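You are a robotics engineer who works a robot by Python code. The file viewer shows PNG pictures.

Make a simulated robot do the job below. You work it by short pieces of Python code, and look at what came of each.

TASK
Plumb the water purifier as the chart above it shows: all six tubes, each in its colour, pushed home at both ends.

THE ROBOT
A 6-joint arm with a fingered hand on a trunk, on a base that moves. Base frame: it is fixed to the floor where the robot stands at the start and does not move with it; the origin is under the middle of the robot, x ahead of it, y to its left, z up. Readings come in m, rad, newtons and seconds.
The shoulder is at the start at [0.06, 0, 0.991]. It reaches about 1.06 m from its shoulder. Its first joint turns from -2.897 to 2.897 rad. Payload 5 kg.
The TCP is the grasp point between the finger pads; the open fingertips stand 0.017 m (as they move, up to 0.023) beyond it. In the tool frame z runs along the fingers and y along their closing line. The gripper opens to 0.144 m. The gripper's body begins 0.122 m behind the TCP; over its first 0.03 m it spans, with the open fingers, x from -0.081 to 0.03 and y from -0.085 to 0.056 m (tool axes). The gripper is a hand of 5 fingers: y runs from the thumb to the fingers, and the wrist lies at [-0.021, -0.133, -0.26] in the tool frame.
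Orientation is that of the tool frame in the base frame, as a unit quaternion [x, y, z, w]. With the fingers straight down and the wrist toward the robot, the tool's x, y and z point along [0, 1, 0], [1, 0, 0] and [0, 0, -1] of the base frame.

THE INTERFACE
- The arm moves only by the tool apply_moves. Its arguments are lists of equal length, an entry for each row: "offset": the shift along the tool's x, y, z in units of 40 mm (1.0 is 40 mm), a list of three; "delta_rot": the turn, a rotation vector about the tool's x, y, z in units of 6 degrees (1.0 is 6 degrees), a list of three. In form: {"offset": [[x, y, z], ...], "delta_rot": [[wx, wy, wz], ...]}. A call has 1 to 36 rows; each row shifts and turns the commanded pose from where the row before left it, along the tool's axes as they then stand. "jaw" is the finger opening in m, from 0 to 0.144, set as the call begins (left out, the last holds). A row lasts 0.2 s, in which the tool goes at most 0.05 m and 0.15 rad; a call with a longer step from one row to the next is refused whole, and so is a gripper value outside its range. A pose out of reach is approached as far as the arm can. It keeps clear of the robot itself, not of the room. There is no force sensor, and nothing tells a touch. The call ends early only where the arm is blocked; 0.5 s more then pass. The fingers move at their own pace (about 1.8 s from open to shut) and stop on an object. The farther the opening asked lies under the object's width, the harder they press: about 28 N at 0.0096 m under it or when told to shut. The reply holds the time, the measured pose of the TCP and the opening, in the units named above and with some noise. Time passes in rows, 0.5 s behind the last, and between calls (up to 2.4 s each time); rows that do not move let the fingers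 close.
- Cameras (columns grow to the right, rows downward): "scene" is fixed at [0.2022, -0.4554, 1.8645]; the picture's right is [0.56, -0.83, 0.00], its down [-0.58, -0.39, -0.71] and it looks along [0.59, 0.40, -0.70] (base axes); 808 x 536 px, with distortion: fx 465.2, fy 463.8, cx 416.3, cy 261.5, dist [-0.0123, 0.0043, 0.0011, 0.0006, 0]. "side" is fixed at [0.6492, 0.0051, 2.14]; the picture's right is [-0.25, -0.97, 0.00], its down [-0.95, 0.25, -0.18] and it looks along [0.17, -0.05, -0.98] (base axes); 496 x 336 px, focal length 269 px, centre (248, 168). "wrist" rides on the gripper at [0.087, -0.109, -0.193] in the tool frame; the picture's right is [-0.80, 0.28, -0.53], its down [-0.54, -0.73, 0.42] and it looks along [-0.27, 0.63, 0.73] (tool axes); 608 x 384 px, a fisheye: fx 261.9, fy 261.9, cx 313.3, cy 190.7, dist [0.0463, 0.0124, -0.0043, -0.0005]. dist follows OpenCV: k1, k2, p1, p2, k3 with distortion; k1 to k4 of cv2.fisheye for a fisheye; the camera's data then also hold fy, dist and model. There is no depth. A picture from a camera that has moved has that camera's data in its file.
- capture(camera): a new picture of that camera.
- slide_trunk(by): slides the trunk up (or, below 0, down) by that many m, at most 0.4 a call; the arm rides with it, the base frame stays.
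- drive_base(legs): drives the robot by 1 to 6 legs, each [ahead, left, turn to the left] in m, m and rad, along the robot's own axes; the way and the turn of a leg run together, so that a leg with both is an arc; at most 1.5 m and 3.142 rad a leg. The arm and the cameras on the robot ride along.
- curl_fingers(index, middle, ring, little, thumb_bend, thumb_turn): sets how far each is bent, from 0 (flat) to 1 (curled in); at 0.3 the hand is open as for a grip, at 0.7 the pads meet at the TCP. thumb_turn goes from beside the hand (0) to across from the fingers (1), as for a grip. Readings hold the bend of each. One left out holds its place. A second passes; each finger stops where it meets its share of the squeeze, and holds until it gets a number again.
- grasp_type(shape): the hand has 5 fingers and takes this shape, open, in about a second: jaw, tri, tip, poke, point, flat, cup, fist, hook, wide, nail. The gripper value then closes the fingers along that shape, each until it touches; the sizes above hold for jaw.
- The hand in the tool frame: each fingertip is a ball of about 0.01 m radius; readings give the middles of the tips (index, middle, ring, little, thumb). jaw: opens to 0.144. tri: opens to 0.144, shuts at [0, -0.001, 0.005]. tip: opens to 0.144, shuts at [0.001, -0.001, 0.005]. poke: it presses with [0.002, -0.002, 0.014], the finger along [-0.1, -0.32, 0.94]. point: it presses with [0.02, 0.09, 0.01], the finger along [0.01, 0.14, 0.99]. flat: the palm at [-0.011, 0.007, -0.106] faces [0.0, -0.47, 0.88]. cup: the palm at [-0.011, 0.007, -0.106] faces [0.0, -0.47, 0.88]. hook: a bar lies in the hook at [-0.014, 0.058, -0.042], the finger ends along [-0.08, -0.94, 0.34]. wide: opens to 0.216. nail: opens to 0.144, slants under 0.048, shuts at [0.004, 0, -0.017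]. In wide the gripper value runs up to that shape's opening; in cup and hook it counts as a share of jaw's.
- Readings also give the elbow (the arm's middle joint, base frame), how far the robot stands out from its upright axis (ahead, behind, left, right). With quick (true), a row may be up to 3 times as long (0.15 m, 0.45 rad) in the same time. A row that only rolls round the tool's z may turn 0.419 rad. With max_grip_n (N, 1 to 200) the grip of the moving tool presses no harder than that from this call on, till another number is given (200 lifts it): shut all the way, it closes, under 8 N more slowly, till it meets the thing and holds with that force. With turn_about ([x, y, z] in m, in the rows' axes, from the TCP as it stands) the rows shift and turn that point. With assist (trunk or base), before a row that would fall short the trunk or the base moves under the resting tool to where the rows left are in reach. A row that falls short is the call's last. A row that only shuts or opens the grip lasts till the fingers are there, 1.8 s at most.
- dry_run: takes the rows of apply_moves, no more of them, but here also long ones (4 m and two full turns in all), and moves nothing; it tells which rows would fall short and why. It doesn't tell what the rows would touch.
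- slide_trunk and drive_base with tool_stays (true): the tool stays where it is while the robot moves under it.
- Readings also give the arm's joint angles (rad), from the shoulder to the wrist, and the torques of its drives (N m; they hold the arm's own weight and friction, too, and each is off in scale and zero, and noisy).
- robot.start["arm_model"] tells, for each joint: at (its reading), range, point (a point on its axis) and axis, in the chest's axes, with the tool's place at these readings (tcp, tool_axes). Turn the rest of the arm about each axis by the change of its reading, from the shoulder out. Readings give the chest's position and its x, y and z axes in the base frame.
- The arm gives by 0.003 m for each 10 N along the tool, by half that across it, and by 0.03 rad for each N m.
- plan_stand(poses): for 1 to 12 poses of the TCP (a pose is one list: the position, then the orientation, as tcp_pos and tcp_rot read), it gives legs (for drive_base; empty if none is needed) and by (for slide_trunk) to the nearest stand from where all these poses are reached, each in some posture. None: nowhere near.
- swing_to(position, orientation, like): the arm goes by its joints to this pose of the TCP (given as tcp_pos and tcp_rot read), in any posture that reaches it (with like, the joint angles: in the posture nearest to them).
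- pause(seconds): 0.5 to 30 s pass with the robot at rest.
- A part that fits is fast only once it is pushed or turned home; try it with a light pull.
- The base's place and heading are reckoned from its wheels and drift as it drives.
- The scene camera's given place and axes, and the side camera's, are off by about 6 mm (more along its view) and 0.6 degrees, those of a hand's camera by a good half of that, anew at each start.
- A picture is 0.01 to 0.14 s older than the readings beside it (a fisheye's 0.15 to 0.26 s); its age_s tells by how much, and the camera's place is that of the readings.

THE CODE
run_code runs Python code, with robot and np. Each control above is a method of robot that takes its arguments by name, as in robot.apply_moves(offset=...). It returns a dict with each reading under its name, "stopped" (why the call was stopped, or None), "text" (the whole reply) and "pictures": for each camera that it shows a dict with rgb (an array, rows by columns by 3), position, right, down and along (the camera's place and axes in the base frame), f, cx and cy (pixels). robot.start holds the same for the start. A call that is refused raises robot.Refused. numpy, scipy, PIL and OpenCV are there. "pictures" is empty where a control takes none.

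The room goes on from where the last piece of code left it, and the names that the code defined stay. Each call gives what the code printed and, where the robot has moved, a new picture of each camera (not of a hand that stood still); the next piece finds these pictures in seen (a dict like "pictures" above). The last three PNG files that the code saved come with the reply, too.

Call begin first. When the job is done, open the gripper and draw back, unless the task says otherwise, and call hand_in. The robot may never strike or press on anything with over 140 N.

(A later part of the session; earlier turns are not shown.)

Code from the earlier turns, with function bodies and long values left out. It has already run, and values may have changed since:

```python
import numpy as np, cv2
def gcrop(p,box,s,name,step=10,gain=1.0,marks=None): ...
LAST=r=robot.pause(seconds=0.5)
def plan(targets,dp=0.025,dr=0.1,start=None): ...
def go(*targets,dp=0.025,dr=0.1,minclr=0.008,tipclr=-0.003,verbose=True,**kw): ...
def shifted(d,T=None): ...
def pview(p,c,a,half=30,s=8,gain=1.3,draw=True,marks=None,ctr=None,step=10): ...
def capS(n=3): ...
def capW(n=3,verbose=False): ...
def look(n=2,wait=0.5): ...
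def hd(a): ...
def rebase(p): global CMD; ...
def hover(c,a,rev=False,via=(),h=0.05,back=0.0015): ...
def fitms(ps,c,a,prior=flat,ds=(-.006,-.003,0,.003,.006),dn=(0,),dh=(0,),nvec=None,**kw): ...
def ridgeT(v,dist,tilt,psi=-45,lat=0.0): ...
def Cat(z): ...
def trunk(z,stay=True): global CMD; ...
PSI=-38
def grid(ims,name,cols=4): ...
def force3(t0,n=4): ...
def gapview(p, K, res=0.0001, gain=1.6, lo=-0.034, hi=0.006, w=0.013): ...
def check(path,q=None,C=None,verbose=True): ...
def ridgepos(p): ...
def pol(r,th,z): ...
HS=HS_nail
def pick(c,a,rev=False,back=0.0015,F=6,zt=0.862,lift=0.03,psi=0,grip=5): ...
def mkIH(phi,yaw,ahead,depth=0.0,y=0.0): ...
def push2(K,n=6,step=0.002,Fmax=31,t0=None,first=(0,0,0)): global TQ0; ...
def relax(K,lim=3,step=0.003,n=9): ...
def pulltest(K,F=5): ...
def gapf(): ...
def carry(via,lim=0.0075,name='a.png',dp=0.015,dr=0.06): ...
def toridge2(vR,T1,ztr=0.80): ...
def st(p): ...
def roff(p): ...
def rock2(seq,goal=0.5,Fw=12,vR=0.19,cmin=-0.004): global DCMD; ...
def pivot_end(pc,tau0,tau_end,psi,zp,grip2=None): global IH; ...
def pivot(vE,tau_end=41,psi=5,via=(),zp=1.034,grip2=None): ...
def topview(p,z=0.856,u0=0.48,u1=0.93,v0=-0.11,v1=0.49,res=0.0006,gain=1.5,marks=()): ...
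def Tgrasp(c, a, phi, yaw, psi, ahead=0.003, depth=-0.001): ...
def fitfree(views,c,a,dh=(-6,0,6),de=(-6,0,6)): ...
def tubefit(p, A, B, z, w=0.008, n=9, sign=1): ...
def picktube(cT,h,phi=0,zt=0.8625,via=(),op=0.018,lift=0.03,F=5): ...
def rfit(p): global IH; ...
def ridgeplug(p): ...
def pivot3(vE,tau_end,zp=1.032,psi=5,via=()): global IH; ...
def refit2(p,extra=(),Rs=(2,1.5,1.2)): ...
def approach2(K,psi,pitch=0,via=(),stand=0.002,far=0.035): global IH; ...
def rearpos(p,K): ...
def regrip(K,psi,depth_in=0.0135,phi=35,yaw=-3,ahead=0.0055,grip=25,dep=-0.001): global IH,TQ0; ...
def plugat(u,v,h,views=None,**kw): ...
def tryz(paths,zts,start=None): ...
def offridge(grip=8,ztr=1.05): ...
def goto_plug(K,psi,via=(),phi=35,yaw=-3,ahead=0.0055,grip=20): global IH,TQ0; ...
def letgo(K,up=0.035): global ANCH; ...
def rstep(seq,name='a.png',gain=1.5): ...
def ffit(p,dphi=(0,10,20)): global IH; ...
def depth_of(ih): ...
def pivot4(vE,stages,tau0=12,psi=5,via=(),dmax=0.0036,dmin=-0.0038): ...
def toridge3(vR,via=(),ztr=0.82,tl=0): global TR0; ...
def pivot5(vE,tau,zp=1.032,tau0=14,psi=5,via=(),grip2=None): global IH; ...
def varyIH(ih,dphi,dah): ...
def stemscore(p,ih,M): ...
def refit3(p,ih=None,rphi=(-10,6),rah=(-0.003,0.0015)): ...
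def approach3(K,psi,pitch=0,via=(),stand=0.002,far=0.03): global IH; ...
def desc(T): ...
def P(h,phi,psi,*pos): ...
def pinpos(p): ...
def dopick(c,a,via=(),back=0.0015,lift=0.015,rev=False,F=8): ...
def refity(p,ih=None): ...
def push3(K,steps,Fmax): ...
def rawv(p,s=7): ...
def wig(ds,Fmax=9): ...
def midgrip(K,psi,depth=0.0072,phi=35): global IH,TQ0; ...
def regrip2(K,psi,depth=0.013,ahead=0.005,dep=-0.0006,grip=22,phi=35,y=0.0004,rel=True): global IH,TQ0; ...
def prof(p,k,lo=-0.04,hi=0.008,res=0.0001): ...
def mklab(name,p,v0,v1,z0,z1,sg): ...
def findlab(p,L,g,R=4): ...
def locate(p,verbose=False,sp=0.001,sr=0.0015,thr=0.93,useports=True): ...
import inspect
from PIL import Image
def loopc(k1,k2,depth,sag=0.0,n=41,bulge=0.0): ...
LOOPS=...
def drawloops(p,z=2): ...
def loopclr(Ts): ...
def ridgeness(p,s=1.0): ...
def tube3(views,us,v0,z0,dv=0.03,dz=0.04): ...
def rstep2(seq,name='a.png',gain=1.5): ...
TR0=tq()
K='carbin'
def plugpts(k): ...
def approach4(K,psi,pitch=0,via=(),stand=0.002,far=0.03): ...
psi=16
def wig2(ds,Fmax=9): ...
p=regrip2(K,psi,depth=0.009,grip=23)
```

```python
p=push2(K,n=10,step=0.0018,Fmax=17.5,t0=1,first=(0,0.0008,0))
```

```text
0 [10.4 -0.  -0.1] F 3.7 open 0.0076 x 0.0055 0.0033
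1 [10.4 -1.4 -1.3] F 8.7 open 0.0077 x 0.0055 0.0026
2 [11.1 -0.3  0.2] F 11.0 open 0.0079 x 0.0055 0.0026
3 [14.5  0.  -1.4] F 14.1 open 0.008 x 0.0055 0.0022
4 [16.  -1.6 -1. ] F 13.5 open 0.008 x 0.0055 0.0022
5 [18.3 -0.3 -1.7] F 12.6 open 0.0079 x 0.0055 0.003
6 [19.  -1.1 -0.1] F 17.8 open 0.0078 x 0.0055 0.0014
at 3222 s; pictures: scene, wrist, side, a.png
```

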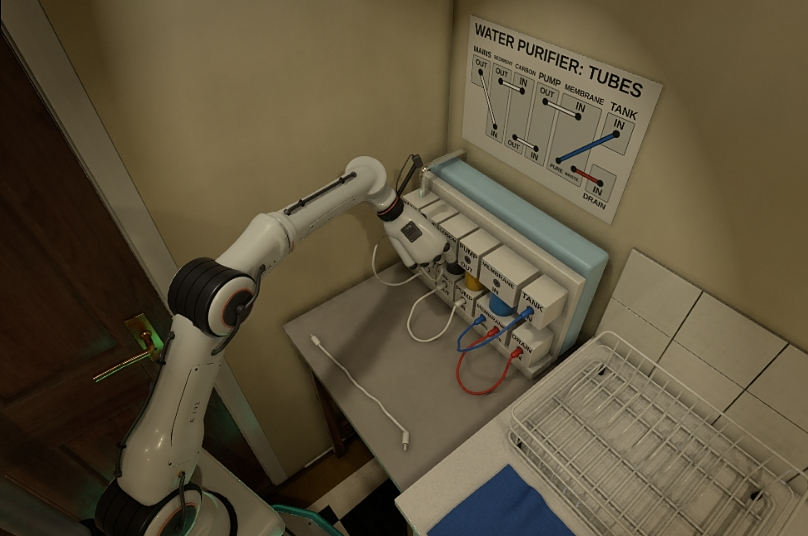

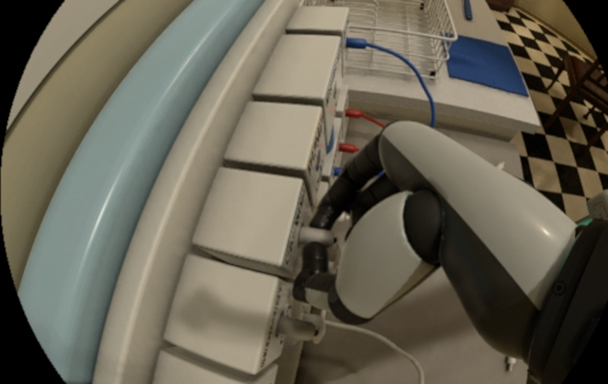

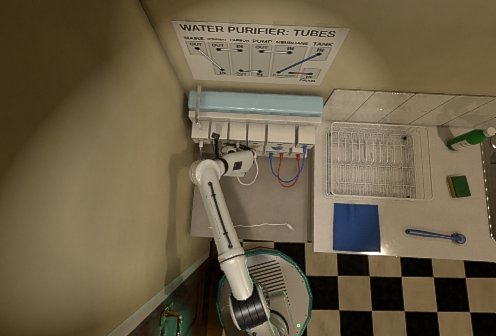

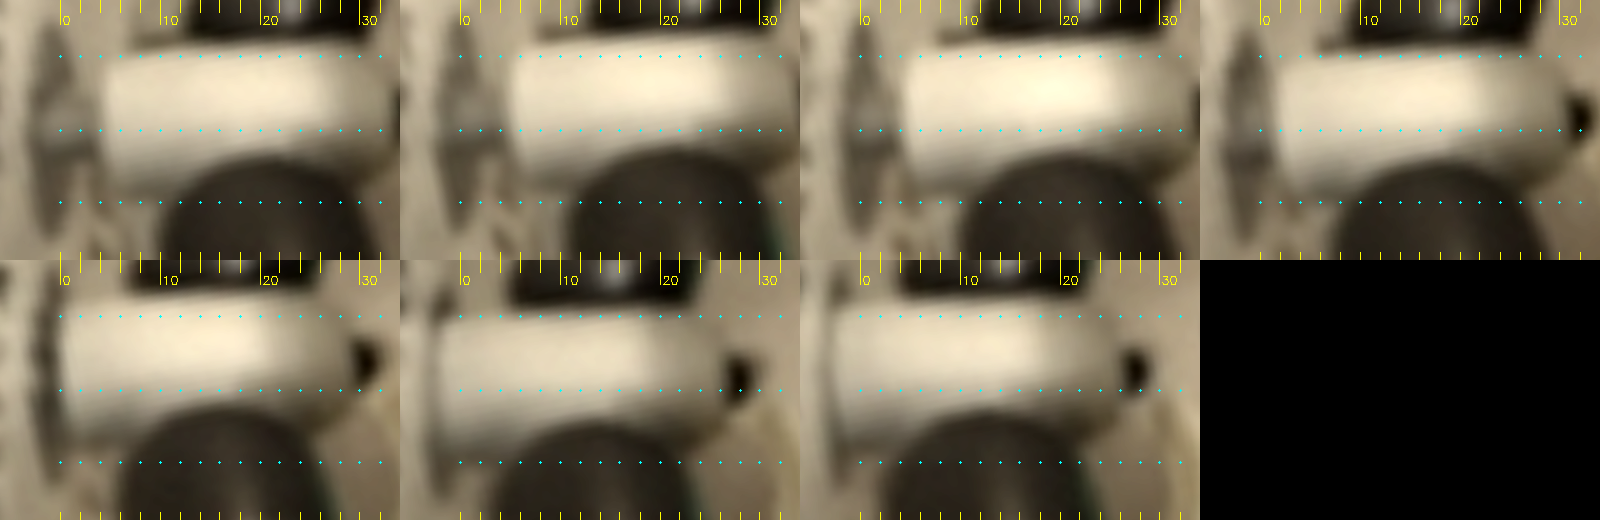

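```python
p=push2(K,n=1,step=0.0012,Fmax=17.5,t0=1,first=(0,0.0008,0))
p,ims=letgo(K);go(shifted([-0.03,-0.01,0.04]),P(25,25,10,0.78,0.18,1.20),verbose=False);p=capW(4);rebase(p);print(p['nports'],{k:round(prof(p,k),1) for k in ('mains','sedout','carbin')});grid(ims+[gapview(p,K),gapview(p,'sedout')],'b.png',4)
ps=capS(6);Image.fromarray(topview(ps)).save('a.png')
```

```text
0 [19.2 -1.  -0.2] F 19.2 open 0.0079 x 0.0055 0.0014
13.8 4.7 
10 {'mains': np.float64(27.0), 'sedout': np.float64(26.2), 'carbin': np.float64(31.0)}
at 3232 s; pictures: scene, wrist, side, b.png, a.png
```

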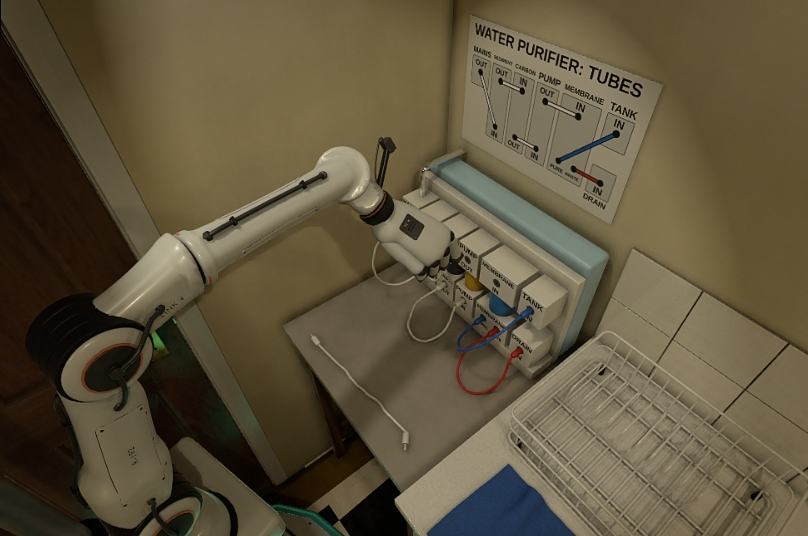

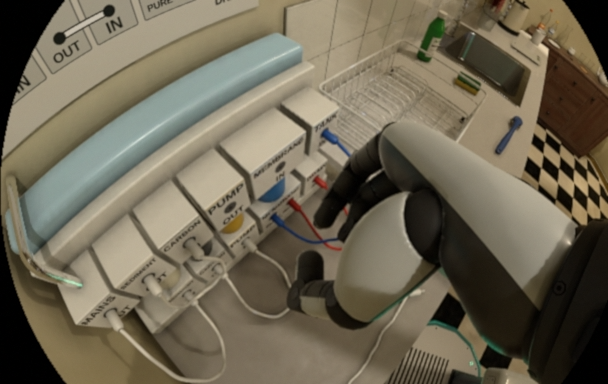

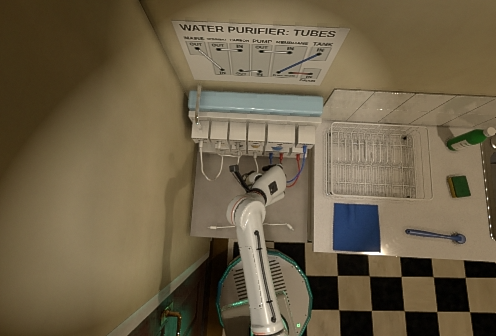

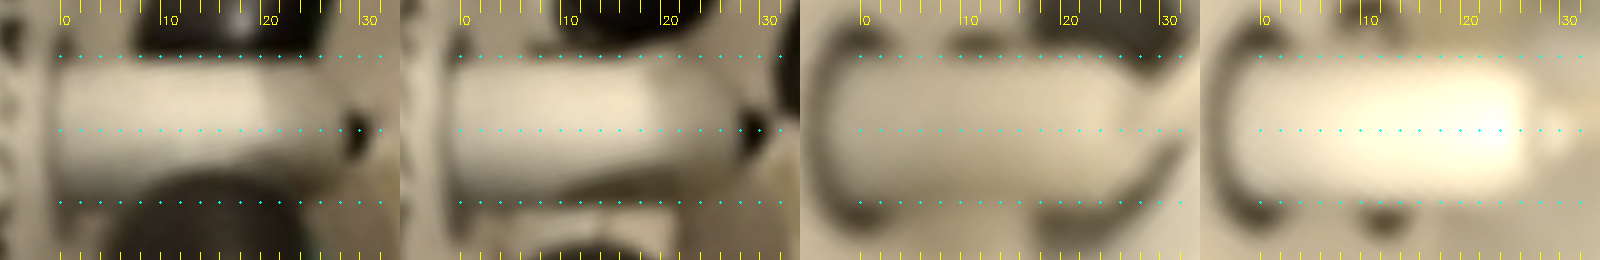

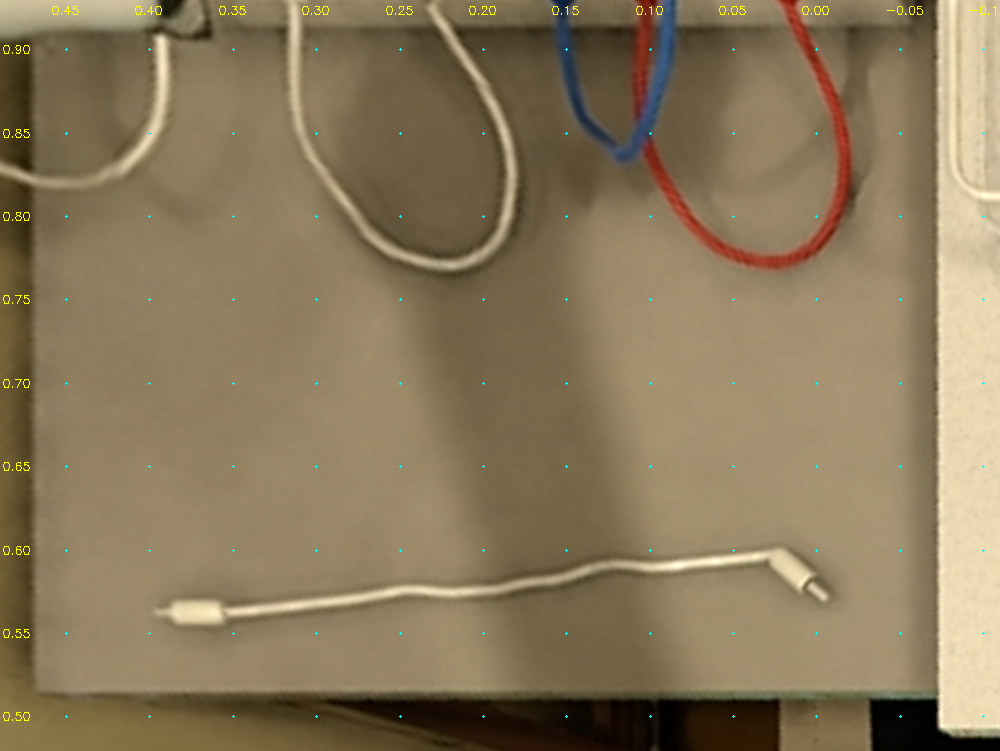

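```python
ANCH=None;LOOPS.pop('sedplug');LOOPS['carbplug']=plugpts('carbin')
cL,aL=plugat(0.563,0.372,90,views=[ps]);cR,aR=plugat(0.588,0.015,-135,views=[ps])
print('L');tryz([P(60,10,0,0.66,0.28,1.08),P(90,0,0,0.565,0.36,0.97),P(hd(aL),0,0,cL[0],cL[1]-0.002,0.862)],(0.95,1.07,1.15))
print('L tilt');tryz([P(60,10,0,0.66,0.28,1.08),P(90,6,0,0.565,0.36,0.97),P(hd(aL),6,0,cL[0],cL[1]-0.002,0.862)],(0.95,1.07,1.15))
print('R+');tryz([P(90,5,0,0.66,0.15,1.08),P(160,0,0,0.62,0.06,1.03),P(225,0,0,cR[0],cR[1],0.97),P(225,0,0,cR[0],cR[1],0.862)],(0.95,1.07,1.15))
print('R-');tryz([P(-20,5,0,0.66,0.1,1.10),P(-80,0,0,0.62,0.06,1.03),P(-135,0,0,cR[0],cR[1],0.97),P(-135,0,0,cR[0],cR[1],0.862)],(0.95,1.07,1.15))
```

```text
fit c [562.3 368.  857.8] head 89.4 elev -0.0 score 40.3
fit c [588.8  15.3 857.8] head -130.6 elev -0.0 score 43.9
L
0.95 slide err 0.0000 {'err': 0.0, 'margin': 0.32, 'maxdq': 0.06, 'minq6': 0.71, 'q': array([-0.42, -0.07,  2.24, -0.97,  0.71,  1.14]), 'tips': (0.0017, 'itip', 'table', 32), 'body': (0.0022, 'cam', 'wallL', 32)}
1.07 slide err 0.0000 {'err': 0.0, 'margin': 0.24, 'maxdq': 0.09, 'minq6': 0.51, 'q': array([-0.42,  0.17,  2.33, -1.42,  0.51,  1.76]), 'tips': (0.0017, 'itip', 'table', 32), 'body': (0.0022, 'cam', 'wallL', 32)}
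1.15 slide err 0.0000 {'err': 0.0, 'margin': 0.23, 'maxdq': 0.09, 'minq6': 0.48, 'q': array([-0.42,  0.39,  2.33, -1.88,  0.49,  2.28]), 'tips': (0.0017, 'itip', 'table', 32), 'body': (0.0022, 'cam', 'wallL', 32)}
L tilt
0.95 slide err 0.0000 {'err': 0.0, 'margin': 0.27, 'maxdq': 0.06, 'minq6': 0.57, 'q': array([-0.37, -0.11,  2.29, -0.89,  0.57,  1.16]), 'tips': (0.0018, 'itip', 'table', 33), 'body': (0.0089, 'iDIP', 'table', 33)}
1.07 slide err 0.0000 {'err': 0.0, 'margin': 0.18, 'maxdq': 0.12, 'minq6': 0.38, 'q': array([-0.37,  0.15,  2.38, -1.56,  0.38,  1.99]), 'tips': (0.0018, 'itip', 'table', 33), 'body': (0.0089, 'iDIP', 'table', 33)}
1.15 slide err 0.0000 {'err': 0.0, 'margin': 0.18, 'maxdq': 0.13, 'minq6': 0.36, 'q': array([-0.37,  0.37,  2.38, -2.18,  0.43,  2.62]), 'tips': (0.0018, 'itip', 'table', 33), 'body': (0.0089, 'iDIP', 'table', 33)}
R+
0.95 slide err 0.0000 {'err': 0.0, 'margin': -0.56, 'maxdq': 0.12, 'minq6': 1.01, 'q': array([ 0.58,  0.44,  1.59, -0.4 ,  2.08, -3.39]), 'tips': (0.0017, 'itip', 'table', 68), 'body': (0.0087, 'iDIP', 'table', 68)}
1.07 slide err 0.0000 {'err': 0.0, 'margin': -0.37, 'maxdq': 0.15, 'minq6': 0.66, 'q': array([ 0.58,  0.6 ,  1.67, -0.24,  1.75, -3.3 ]), 'tips': (0.0017, 'itip', 'table', 68), 'body': (0.0087, 'iDIP', 'table', 68)}
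1.15 slide err 0.0000 {'err': 0.0, 'margin': -0.31, 'maxdq': 0.2, 'minq6': 0.42, 'q': array([ 0.58,  0.74,  1.66, -0.16,  1.58, -3.26]), 'tips': (0.0017, 'itip', 'table', 68), 'body': (0.0087, 'iDIP', 'table', 68)}
R-
0.95 slide err 0.0000 {'err': 0.074, 'margin': -1.34, 'maxdq': 0.62, 'minq6': 1.67, 'q': array([ 0.58,  0.44,  1.59, -2.14,  4.21,  1.16]), 'tips': (0.0017, 'itip', 'table', 56), 'body': (0.0087, 'iDIP', 'table', 56)}
1.07 slide err 0.0000 {'err': 0.0, 'margin': 0.01, 'maxdq': 0.05, 'minq6': 1.32, 'q': array([ 0.58,  0.6 ,  1.67, -0.24,  1.75,  2.99]), 'tips': (0.0017, 'itip', 'table', 56), 'body': (0.0087, 'iDIP', 'table', 56)}
1.15 slide err 0.0000 {'err': 0.0, 'margin': -0.02, 'maxdq': 0.06, 'minq6': 1.11, 'q': array([ 0.58,  0.74,  1.66, -0.16,  1.58,  3.02]), 'tips': (0.0017, 'itip', 'table', 56), 'body': (0.0087, 'iDIP', 'table', 56)}
at 3232 s; pictures: none, as the robot has not moved
```

```python
src=inspect.getsource(hover).replace('def hover(c,a,rev=False,via=(),h=0.05,back=0.0015)','def hover2(c,a,rev=False,via=(),h=0.05,back=0.0015,dh=0,ph=0)').replace('Rgrasp(hd(-a if rev else a),0)','Rgrasp(hd(a)+dh,ph)');exec(src)
src=inspect.getsource(pick).replace('def pick(c,a,rev=False,','def pick2(c,a,dh=0,ph=0,rev=False,').replace('Rgrasp(hd(-a if rev else a),0,psi)','Rgrasp(hd(a)+dh,ph,psi)');exec(src)
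c,a=cL,aL
pre=[P(60,12,0,0.68,0.24,1.10),P(93.4,5,0,0.575,0.35,0.98)];Tg=P(hd(a)+4,3,0,c[0],c[1]-0.002,0.862)
via=[P(93,8,0,0.57,0.355,0.90),P(90,14,0,0.59,0.32,0.97),P(85,20,0,0.62,0.26,1.06),P(70,28,0,0.66,0.20,1.16),P(55,36,0,0.70,0.16,1.24),P(50,38,-3,0.76,0.14,1.27)]
tryz(pre+[Tg]+via,(0.92,0.95,0.98,1.0));print(check(plan(pre+[Tg]),C=Cat(0.95),verbose=False))
S_=HS[:,:3]@Tg[:3,:3].T+Tg[:3,3];print('wall clearance',(0.484-S_[:,1]-HS[:,3]).min())
```

```text
0.92 slide err 0.0000 {'err': 0.0, 'margin': 0.33, 'maxdq': 0.07, 'minq6': 0.64, 'q': array([ 0.28, -0.07,  1.33, -0.36,  1.12,  0.64]), 'tips': (0.0017, 'itip', 'table', 32), 'body': (0.0088, 'iDIP', 'table', 32)}
0.95 slide err 0.0000 {'err': 0.0, 'margin': 0.29, 'maxdq': 0.08, 'minq6': 0.55, 'q': array([ 0.28, -0.1 ,  1.44, -0.34,  1.02,  0.68]), 'tips': (0.0017, 'itip', 'table', 32), 'body': (0.0088, 'iDIP', 'table', 32)}
0.98 slide err 0.0000 {'err': 0.0, 'margin': 0.25, 'maxdq': 0.1, 'minq6': 0.47, 'q': array([ 0.28, -0.13,  1.54, -0.32,  0.93,  0.71]), 'tips': (0.0017, 'itip', 'table', 32), 'body': (0.0088, 'iDIP', 'table', 32)}
1.0 slide err 0.0000 {'err': 0.0, 'margin': 0.23, 'maxdq': 0.1, 'minq6': 0.42, 'q': array([ 0.28, -0.14,  1.6 , -0.3 ,  0.87,  0.73]), 'tips': (0.0017, 'itip', 'table', 32), 'body': (0.0088, 'iDIP', 'table', 32)}
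{'err': np.float64(0.0), 'margin': np.float64(0.29), 'maxdq': np.float64(0.11), 'minq6': np.float64(0.58), 'q': array([-0.37, -0.1 ,  2.28, -0.87,  0.58,  1.05]), 'tips': (0.0017, 'itip', 'table', 19), 'body': (0.0088, 'iDIP', 'table', 19), 'qf': array([-0.37344902, -0.09864524,  0.        ,  2.27796512, -0.86967474,
        0.58003228,  1.05221858])}
wall clearance 0.020027714888446704
at 3232 s; pictures: none, as the robot has not moved
```

```python
trunk(0.95);p=hover2(c,a,via=pre,back=0.002,dh=4,ph=3);p=capW(3);c1,a1=fitms([p],c,a,ds=(-.003,0,.003),dh=(-5,0,5));grid([pview(p,c1,a1,30,7,gain=1.6)],'b.png');print('ports',p['nports'],'diff',np.round((c1-c)*1000,1))
```

```text
trunk 0.9503 [0.782 0.18  1.181] [0.063, 0.182, 0.0, 1.147, -0.904, 1.618, 1.073]
at [0.5641 0.3651 0.8955] err mm/deg [1.2 1.7 0.6] [0.06 0.22 0.05] open 0.0266
fit c [563.1 367.3 857.8] head 89.0 elev -0.0 score 30.9
ports 10 diff [ 0.8 -0.7 -0. ]
at 3240 s; pictures: scene, wrist, side, b.png
```

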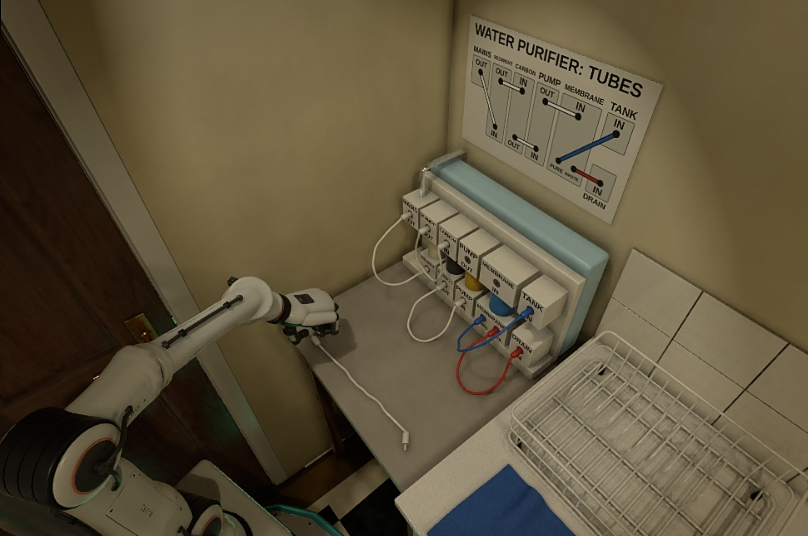

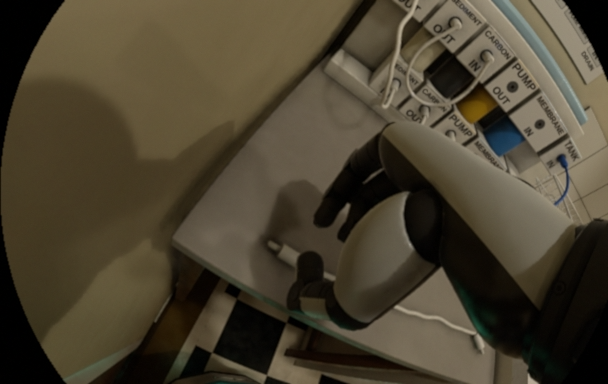

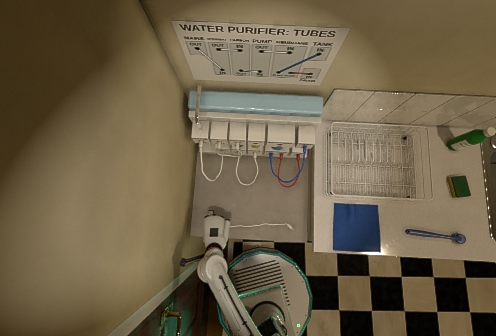

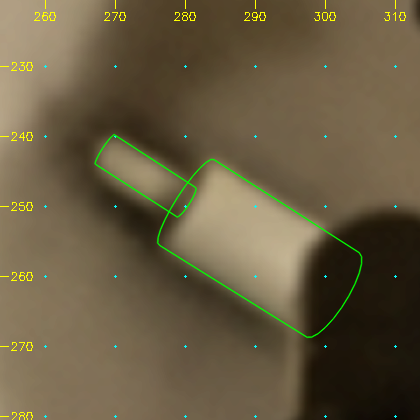

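```python
c=0.7*c1+0.3*c;a=(2*a1+a)/np.linalg.norm(2*a1+a);p=pick2(c,a,dh=4,ph=3,back=0.0015,lift=0.006,F=8.5);print(gapf())
```

```text
servo 2 left mm [-0.8 -0.3 -0.6] deg [-0.11 -0.07 -0.33] ports 10
down 7 F 10.8 seen [ 0.6  0.4 -0.9]
shut open 0.0133 idx [0.0047, 0.0139, -0.0168] th [0.0022, -0.0165, -0.0185] tq [-1.4, -9.87, -0.98, -10.4, -0.31, -0.43, -0.17]
held? open 0.0114 idx [0.0044, 0.0146, -0.0172] th [0.0033, -0.0171, -0.0182] tq [-0.48, -15.43, -1.08, -14.76, -0.92, -1.41, 0.05]
11.7
at 3257 s; pictures: scene, wrist, side, a.png
```

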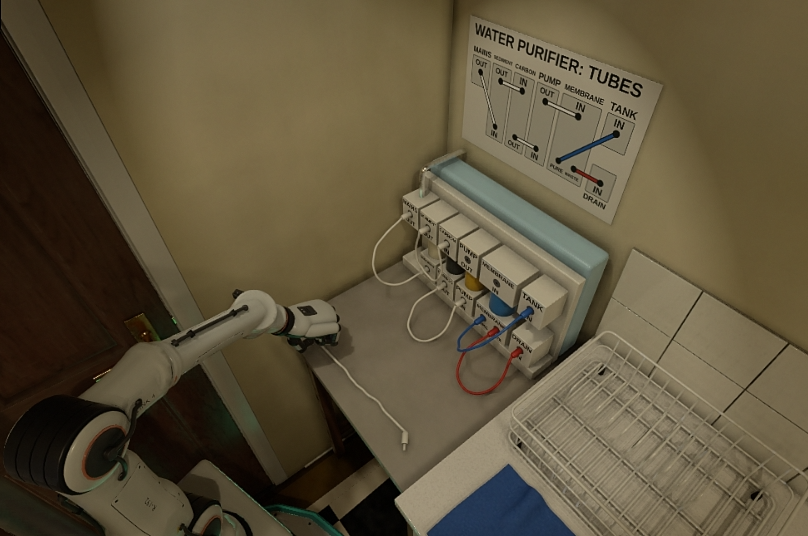

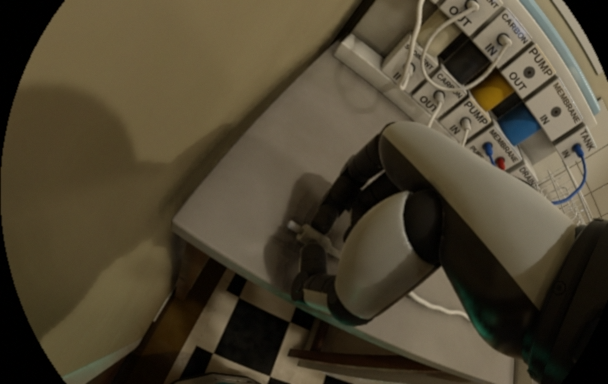

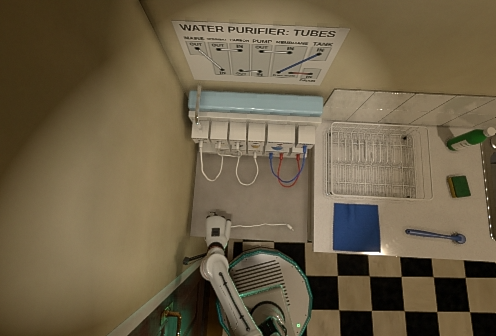

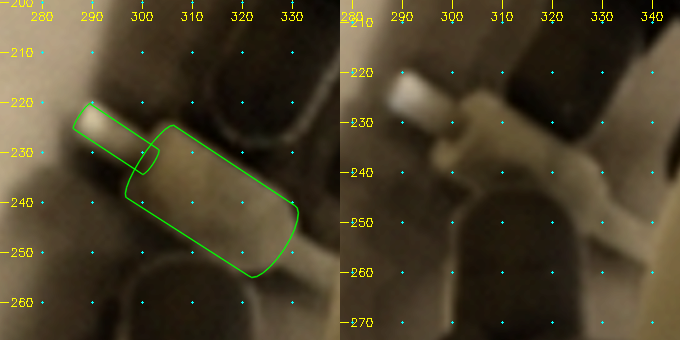

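```python
via=[P(93,8,0,0.57,0.362,0.90),P(90,14,0,0.595,0.34,0.97),P(85,20,0,0.63,0.29,1.06),P(72,28,0,0.66,0.22,1.16),P(58,36,0,0.70,0.18,1.245),P(52,38,-3,0.76,0.17,1.275)]
ok=carry(via);print(ok)
```

```text
open 0.0114 gap 11.7 [0.571 0.361 0.883]
open 0.0114 gap 10.4 [0.595 0.341 0.953]
open 0.0114 gap 11.0 [0.631 0.292 1.043]
open 0.0114 gap 11.0 [0.662 0.224 1.143]
open 0.0104 gap 12.5 [0.704 0.186 1.229]
open 0.0103 gap 11.3 [0.766 0.175 1.259]
True
at 3270 s; pictures: scene, wrist, side, a.png
```

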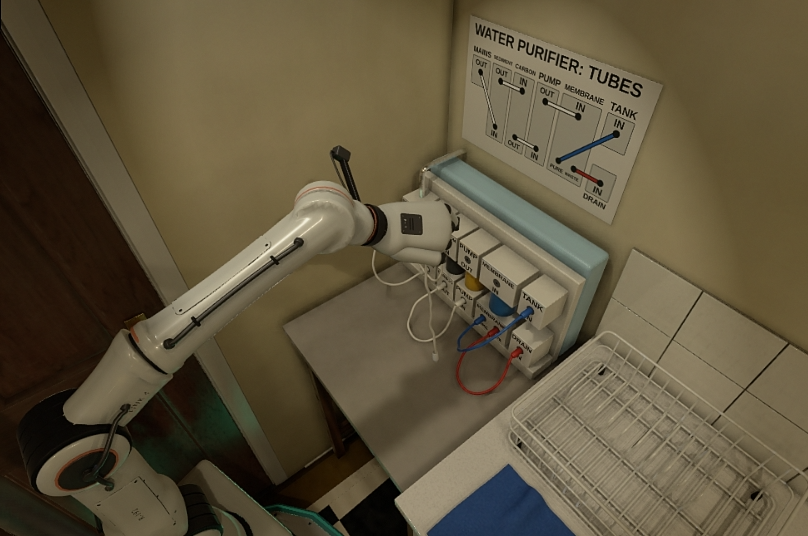

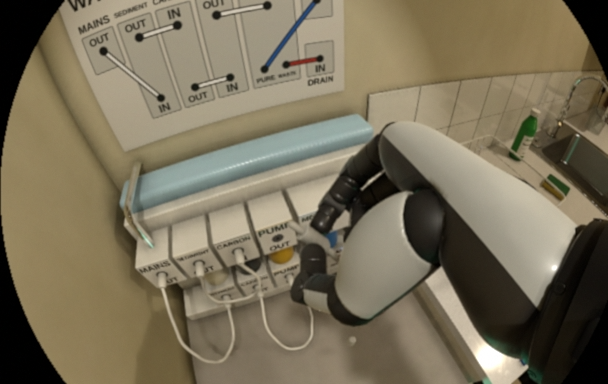

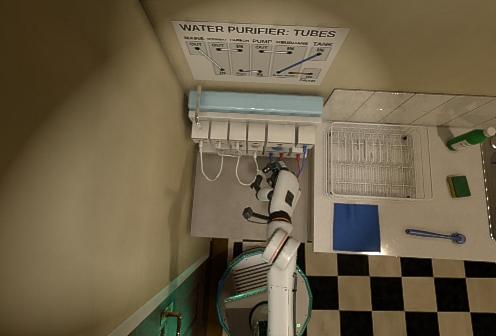

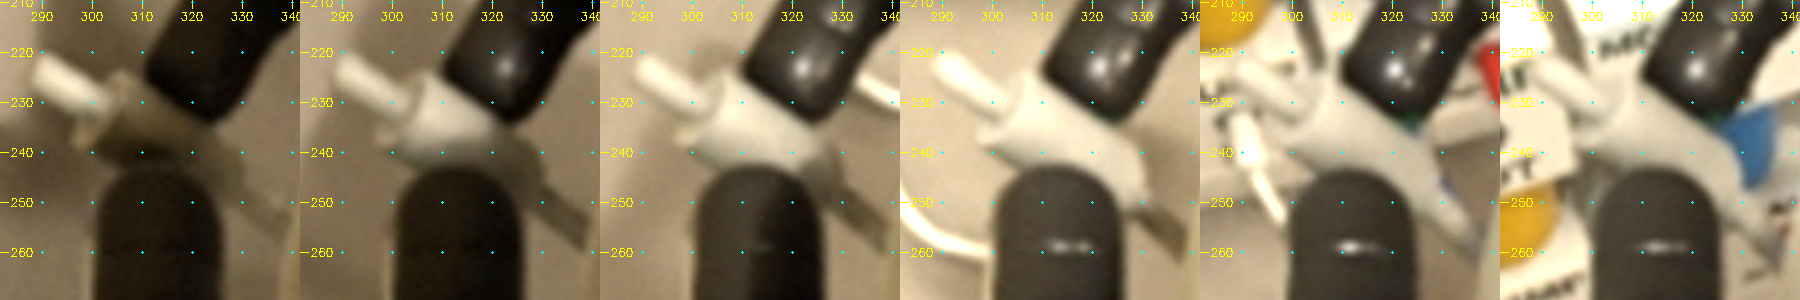

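```python
vR=0.187
via2=[P(55,36,-5,.805,.175,1.26),P(65,30,-15,.825,.18,1.21),P(80,20,-28,.86,.185,1.17)]
tryz(via2+[ridgeT(vR,0.05,8,PSI),ridgeT(vR,0.028,0,PSI),ridgeT(vR,0.007,0,PSI),ridgeT(vR,0.006,15,PSI)],(0.81,));print(loopclr(plan(via2+[ridgeT(vR,0.007,0,PSI),ridgeT(vR,0.006,15,PSI)])))
p=toridge3(vR,via2,ztr=0.81,tl=0);IH=mkIH(-6,0,0.0015,0.004);print(ridgepos(p),p['nports']);grid([rfit(p)],'a.png')
```

```text
0.81 slide err 0.0000 {'err': 0.0, 'margin': 0.43, 'maxdq': 0.2, 'minq6': 0.4, 'q': array([ 0.29,  0.21,  1.29,  0.45,  0.43, -0.47]), 'tips': (0.0088, 'itip', 'pur', 29), 'body': (0.028, 'iDIP', 'pur', 29)}
{'blue': (0.127, 'palm2'), 'red': (0.187, 'tIP'), 'cp': (0.154, 'tIP'), 'ms': (0.187, 'cam'), 'carbplug': (0.073, 'tIP')}
trunk 0.8111 [0.762 0.174 1.258] [0.236, 0.175, 0.0, 0.71, -0.527, 1.583, 0.466]
servo 1 left mm [-0.2  0.2  0.7] deg [ 0.02  0.11 -0.17] ports 6
open 0.0095 idx [0.0042, 0.0134, -0.0165] th [0.0039, -0.018, -0.0184] tq [-0.66, -25.27, -1.08, -17.56, -0.36, -3.05, 0.05] 11.4
(17.4, -0.3) 6
in hand c [  9.2  -1.8 -14.7] phi -29.9 yaw 4.2 depth 4.9 ahead 3.7 score 24.4
at 3288 s; pictures: scene, wrist, side, a.png
```

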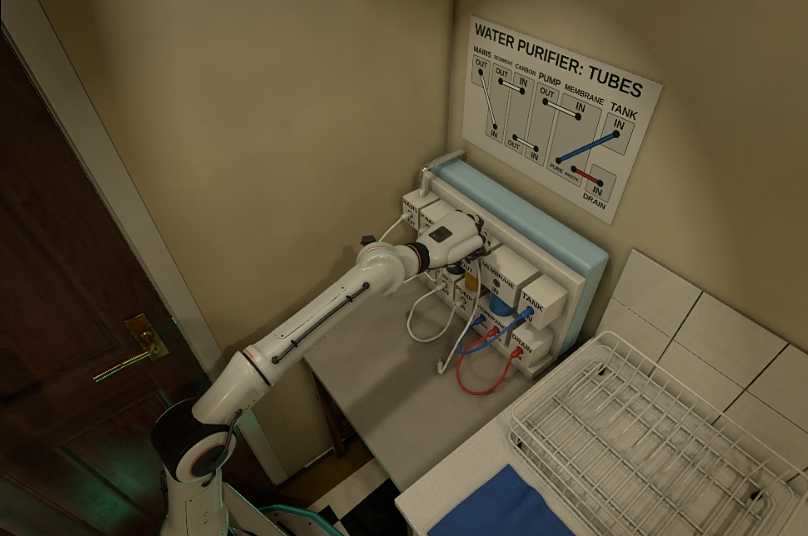

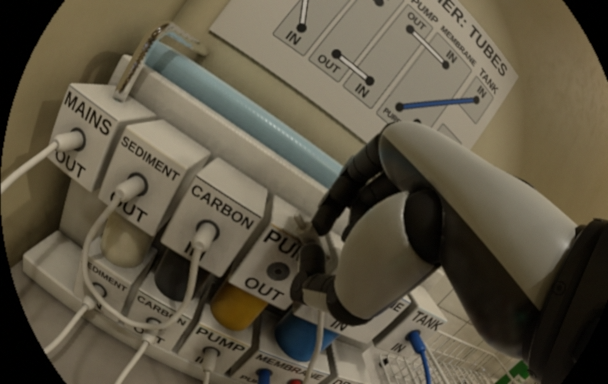

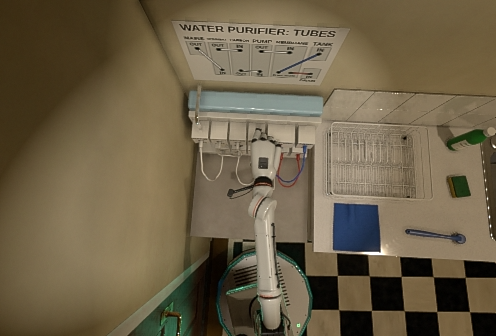

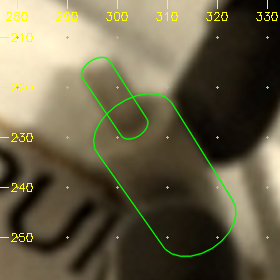

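```python
IH=mkIH(-25,2,0.003,0.0045)
def rstep3(seq,name='a.png',gain=1.7):
    raw=[]
    for tl,dc,vR,lat in seq:
        go(ridgeT(vR,dc/1000,tl,PSI,lat/1000),minclr=-0.015,tipclr=-0.02,verbose=False,dr=0.04,dp=0.002);p=look(3,0.5);d=ridgepos(p)
        print('tilt %.0f cmd %.1f: d %.1f lat %.1f open %.1f gap %.1f |'%(tl,dc,d[0],d[1],LAST['opening']*1000,gapf()),LAST['fingertips'][0],LAST['fingertips'][4],force3(TR0,1)[0]);raw.append(gcrop(p,(275,205,341,266),6,None,gain=gain))
        if gapf()<4: print('LOST?');break
        if d[0]<7.6: print('deep enough');break
    grid(raw,name,4);return p
p=rstep3([(0,16.5,vR,0.3),(0,15,vR,0.3),(0,13.5,vR,0.3),(0,12,vR,0.3)])
```

```text
tilt 0 cmd 16.5: d 16.0 lat 0.2 open 9.9 gap 12.3 | [0.0051, 0.0143, -0.0166] [0.0039, -0.018, -0.0184] [-1.   0.3 -0.2]
tilt 0 cmd 15.0: d 15.9 lat 0.9 open 9.1 gap 10.5 | [0.0047, 0.0125, -0.0166] [0.0031, -0.018, -0.0176] [-3.4  0.1  1.5]
tilt 0 cmd 13.5: d 15.3 lat -0.3 open 9.1 gap 10.5 | [0.0047, 0.0125, -0.0166] [0.0031, -0.018, -0.0176] [-3. -0.  3.]
tilt 0 cmd 12.0: d 14.9 lat -0.4 open 9.3 gap 10.5 | [0.0047, 0.0125, -0.0166] [0.0031, -0.018, -0.0176] [-3.5  0.4  2.3]
at 3295 s; pictures: scene, wrist, side, a.png
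```

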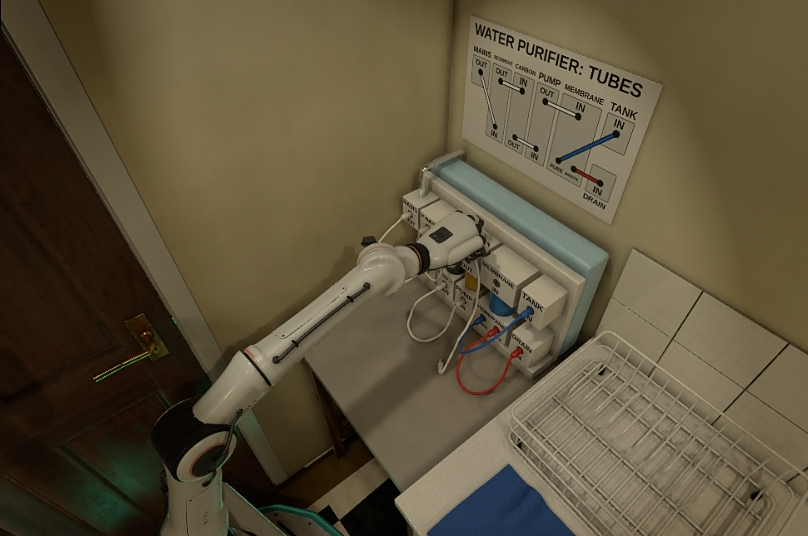

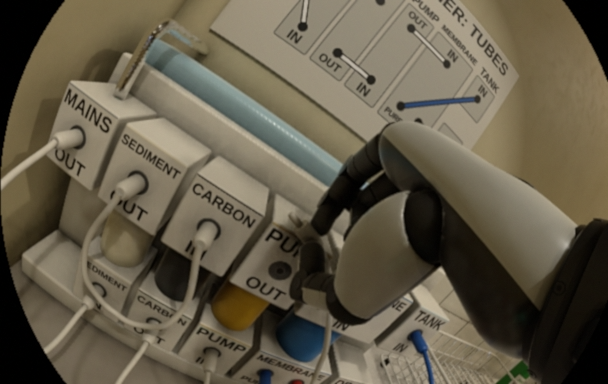

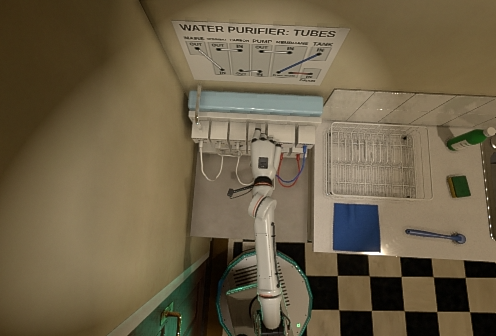

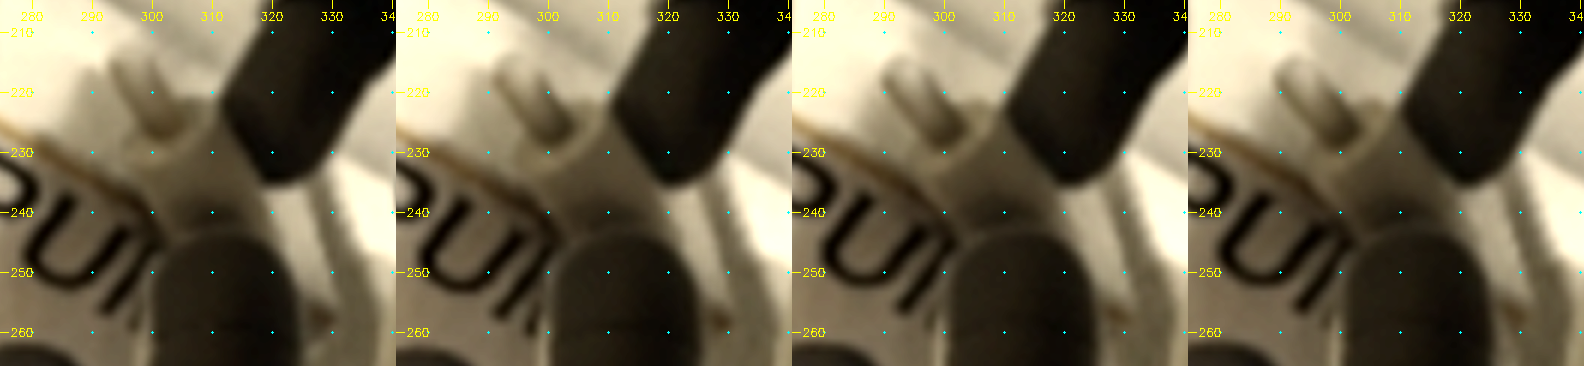

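```python
p=rstep3([(0,11.5,vR+0.002,0.3),(0,10.5,vR+0.004,0.3),(0,9.5,vR+0.006,0.3),(0,8.5,vR+0.007,0.3)])
```

```text
tilt 0 cmd 11.5: d 14.1 lat -0.4 open 9.3 gap 9.5 | [0.0052, 0.0137, -0.0165] [0.0036, -0.0158, -0.0187] [-2.7  0.9  2.3]
tilt 0 cmd 10.5: d 13.5 lat 0.2 open 8.6 gap 10.0 | [0.0046, 0.0131, -0.0158] [0.0028, -0.0169, -0.0189] [-4.8 -0.6  2.1]
tilt 0 cmd 9.5: d 12.9 lat 0.4 open 9.6 gap 9.5 | [0.0055, 0.0126, -0.0168] [0.0028, -0.0169, -0.0189] [-5.1 -0.8  2.6]
tilt 0 cmd 8.5: d 12.8 lat 0.8 open 9.7 gap 9.5 | [0.0055, 0.0126, -0.0168] [0.0028, -0.0169, -0.0189] [-6.5 -0.6  2.7]
at 3303 s; pictures: scene, wrist, side, a.png
```

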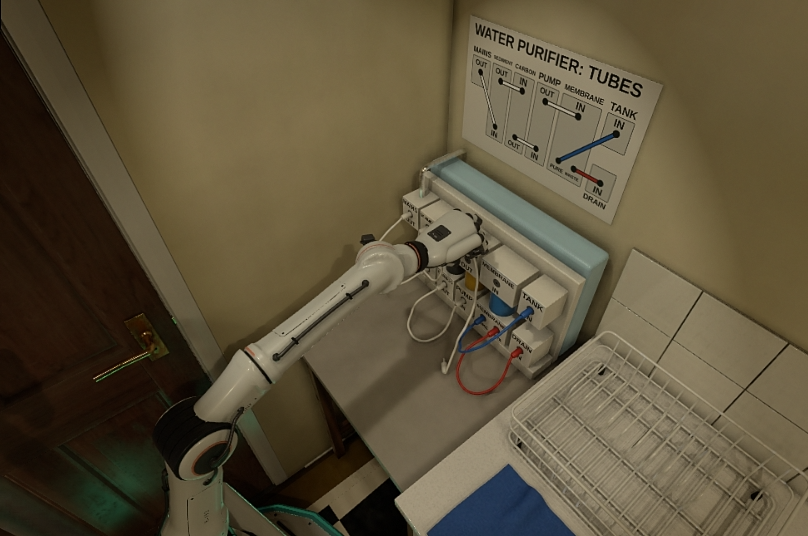

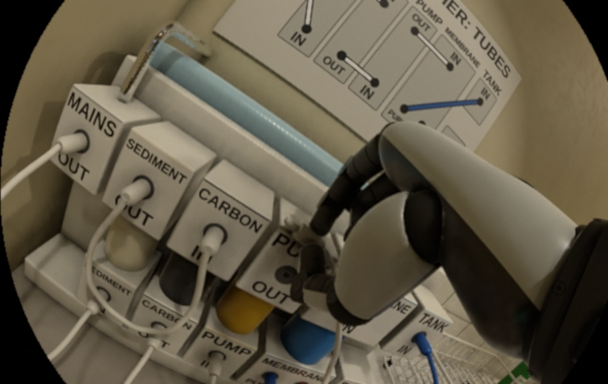

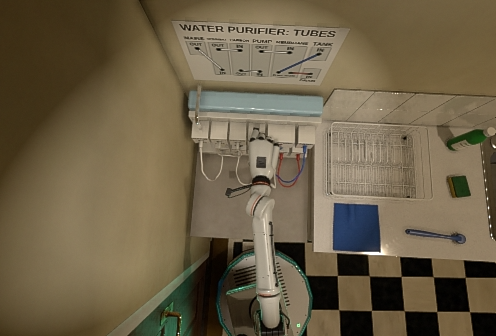

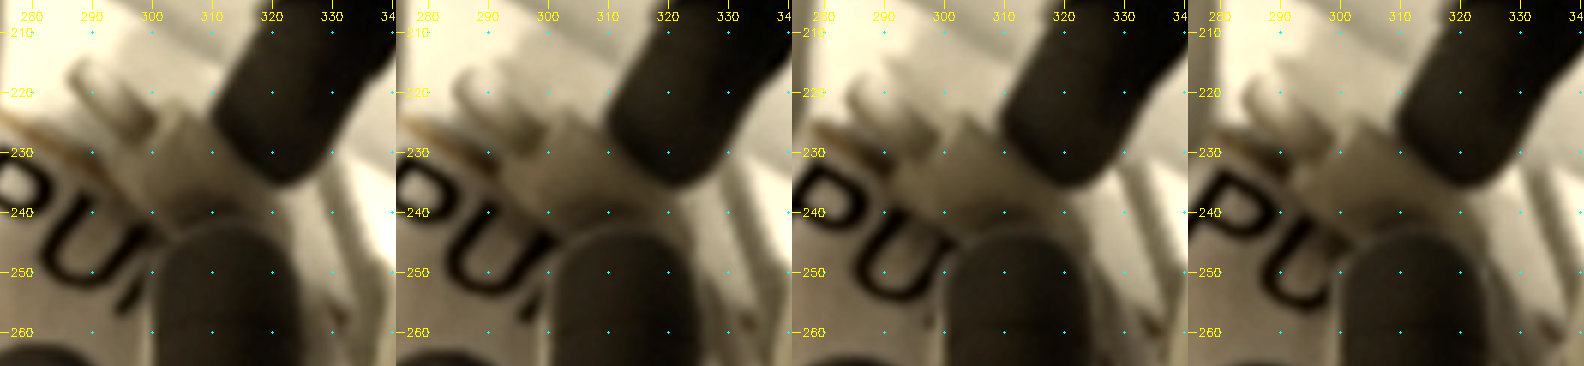

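```python
vR=0.194;IH=mkIH(0,2,0.004,0.0045);p=rstep2([(0,8.0,vR,-0.5),(6,7.2,vR,-0.6),(12,6.6,vR,-0.5)]);print(force3(TR0,1)[0])
```

```text
tilt 0 cmd 8.0: d 12.6 lat 0.4 v 194.0 open 9.5 gap 9.4 | [0.0053, 0.0128, -0.0168] [0.0031, -0.0166, -0.0186] in hand c [  9.3  -1.1 -12.5] phi -7.7 yaw 3.6 depth 5.3 ahead 5.1 score 25.9
tilt 6 cmd 7.2: d 12.0 lat -0.0 v 193.8 open 9.6 gap 9.4 | [0.0053, 0.0128, -0.0168] [0.0031, -0.0166, -0.0186] in hand c [  9.7  -1.1 -11.5] phi 7.6 yaw 2.8 depth 4.6 ahead 6.8 score 28.2
tilt 12 cmd 6.6: d 12.1 lat -0.3 v 192.9 open 9.7 gap 11.1 | [0.0053, 0.0128, -0.0168] [0.0052, -0.0183, -0.0183] in hand c [  8.9  -1.8 -12.7] phi 13.2 yaw 4.1 depth 3.0 ahead 6.2 score 26.0
[-6.5 -0.6  3.1]
at 3307 s; pictures: scene, wrist, side, a.png
```

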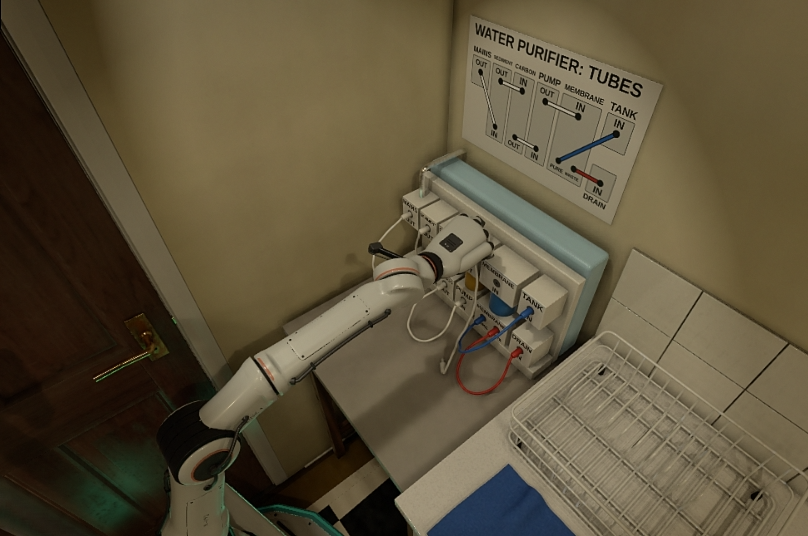

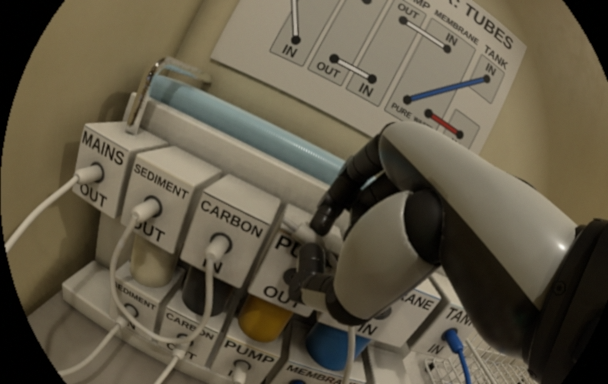

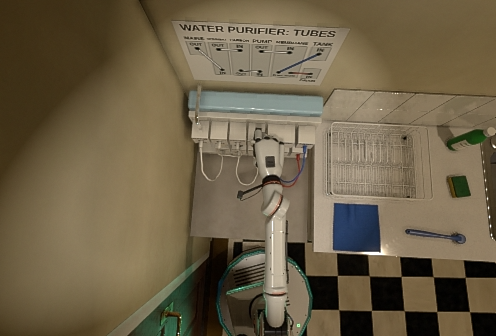

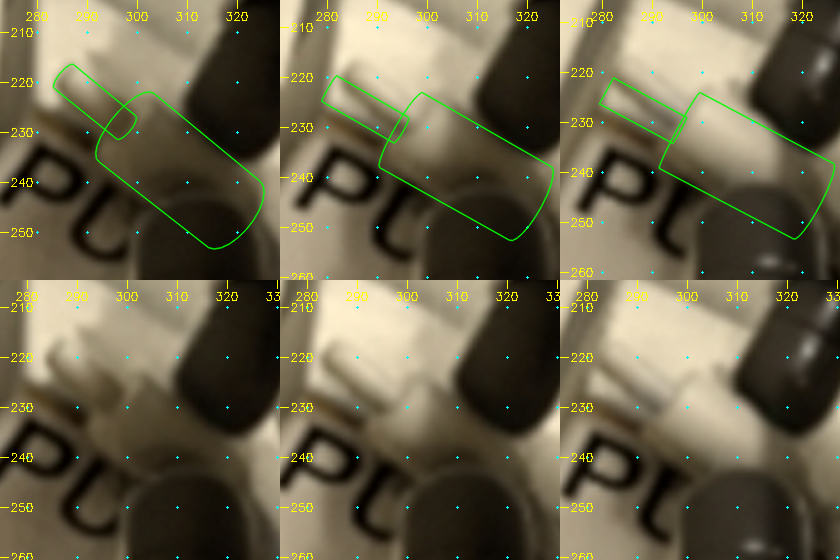

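```python
p=rstep3([(14,5.6,vR+0.001,-1.0),(10,4.8,vR+0.002,-1.2),(14,4.2,vR+0.002,-1.2)])
```

```text
tilt 14 cmd 5.6: d 11.5 lat -0.4 open 10.2 gap 9.9 | [0.0053, 0.0128, -0.0168] [0.004, -0.0171, -0.0181] [-6.1 -3.   3.4]
tilt 10 cmd 4.8: d 11.4 lat -0.7 open 10.2 gap 10.9 | [0.0053, 0.0128, -0.0168] [0.0035, -0.0181, -0.0182] [-8.3 -2.3  2.8]
tilt 14 cmd 4.2: d 8.0 lat -1.4 open 10.4 gap 11.8 | [0.0053, 0.0128, -0.0168] [0.0043, -0.019, -0.0175] [-6.7 -1.7  1.2]
at 3313 s; pictures: scene, wrist, side, a.png
```

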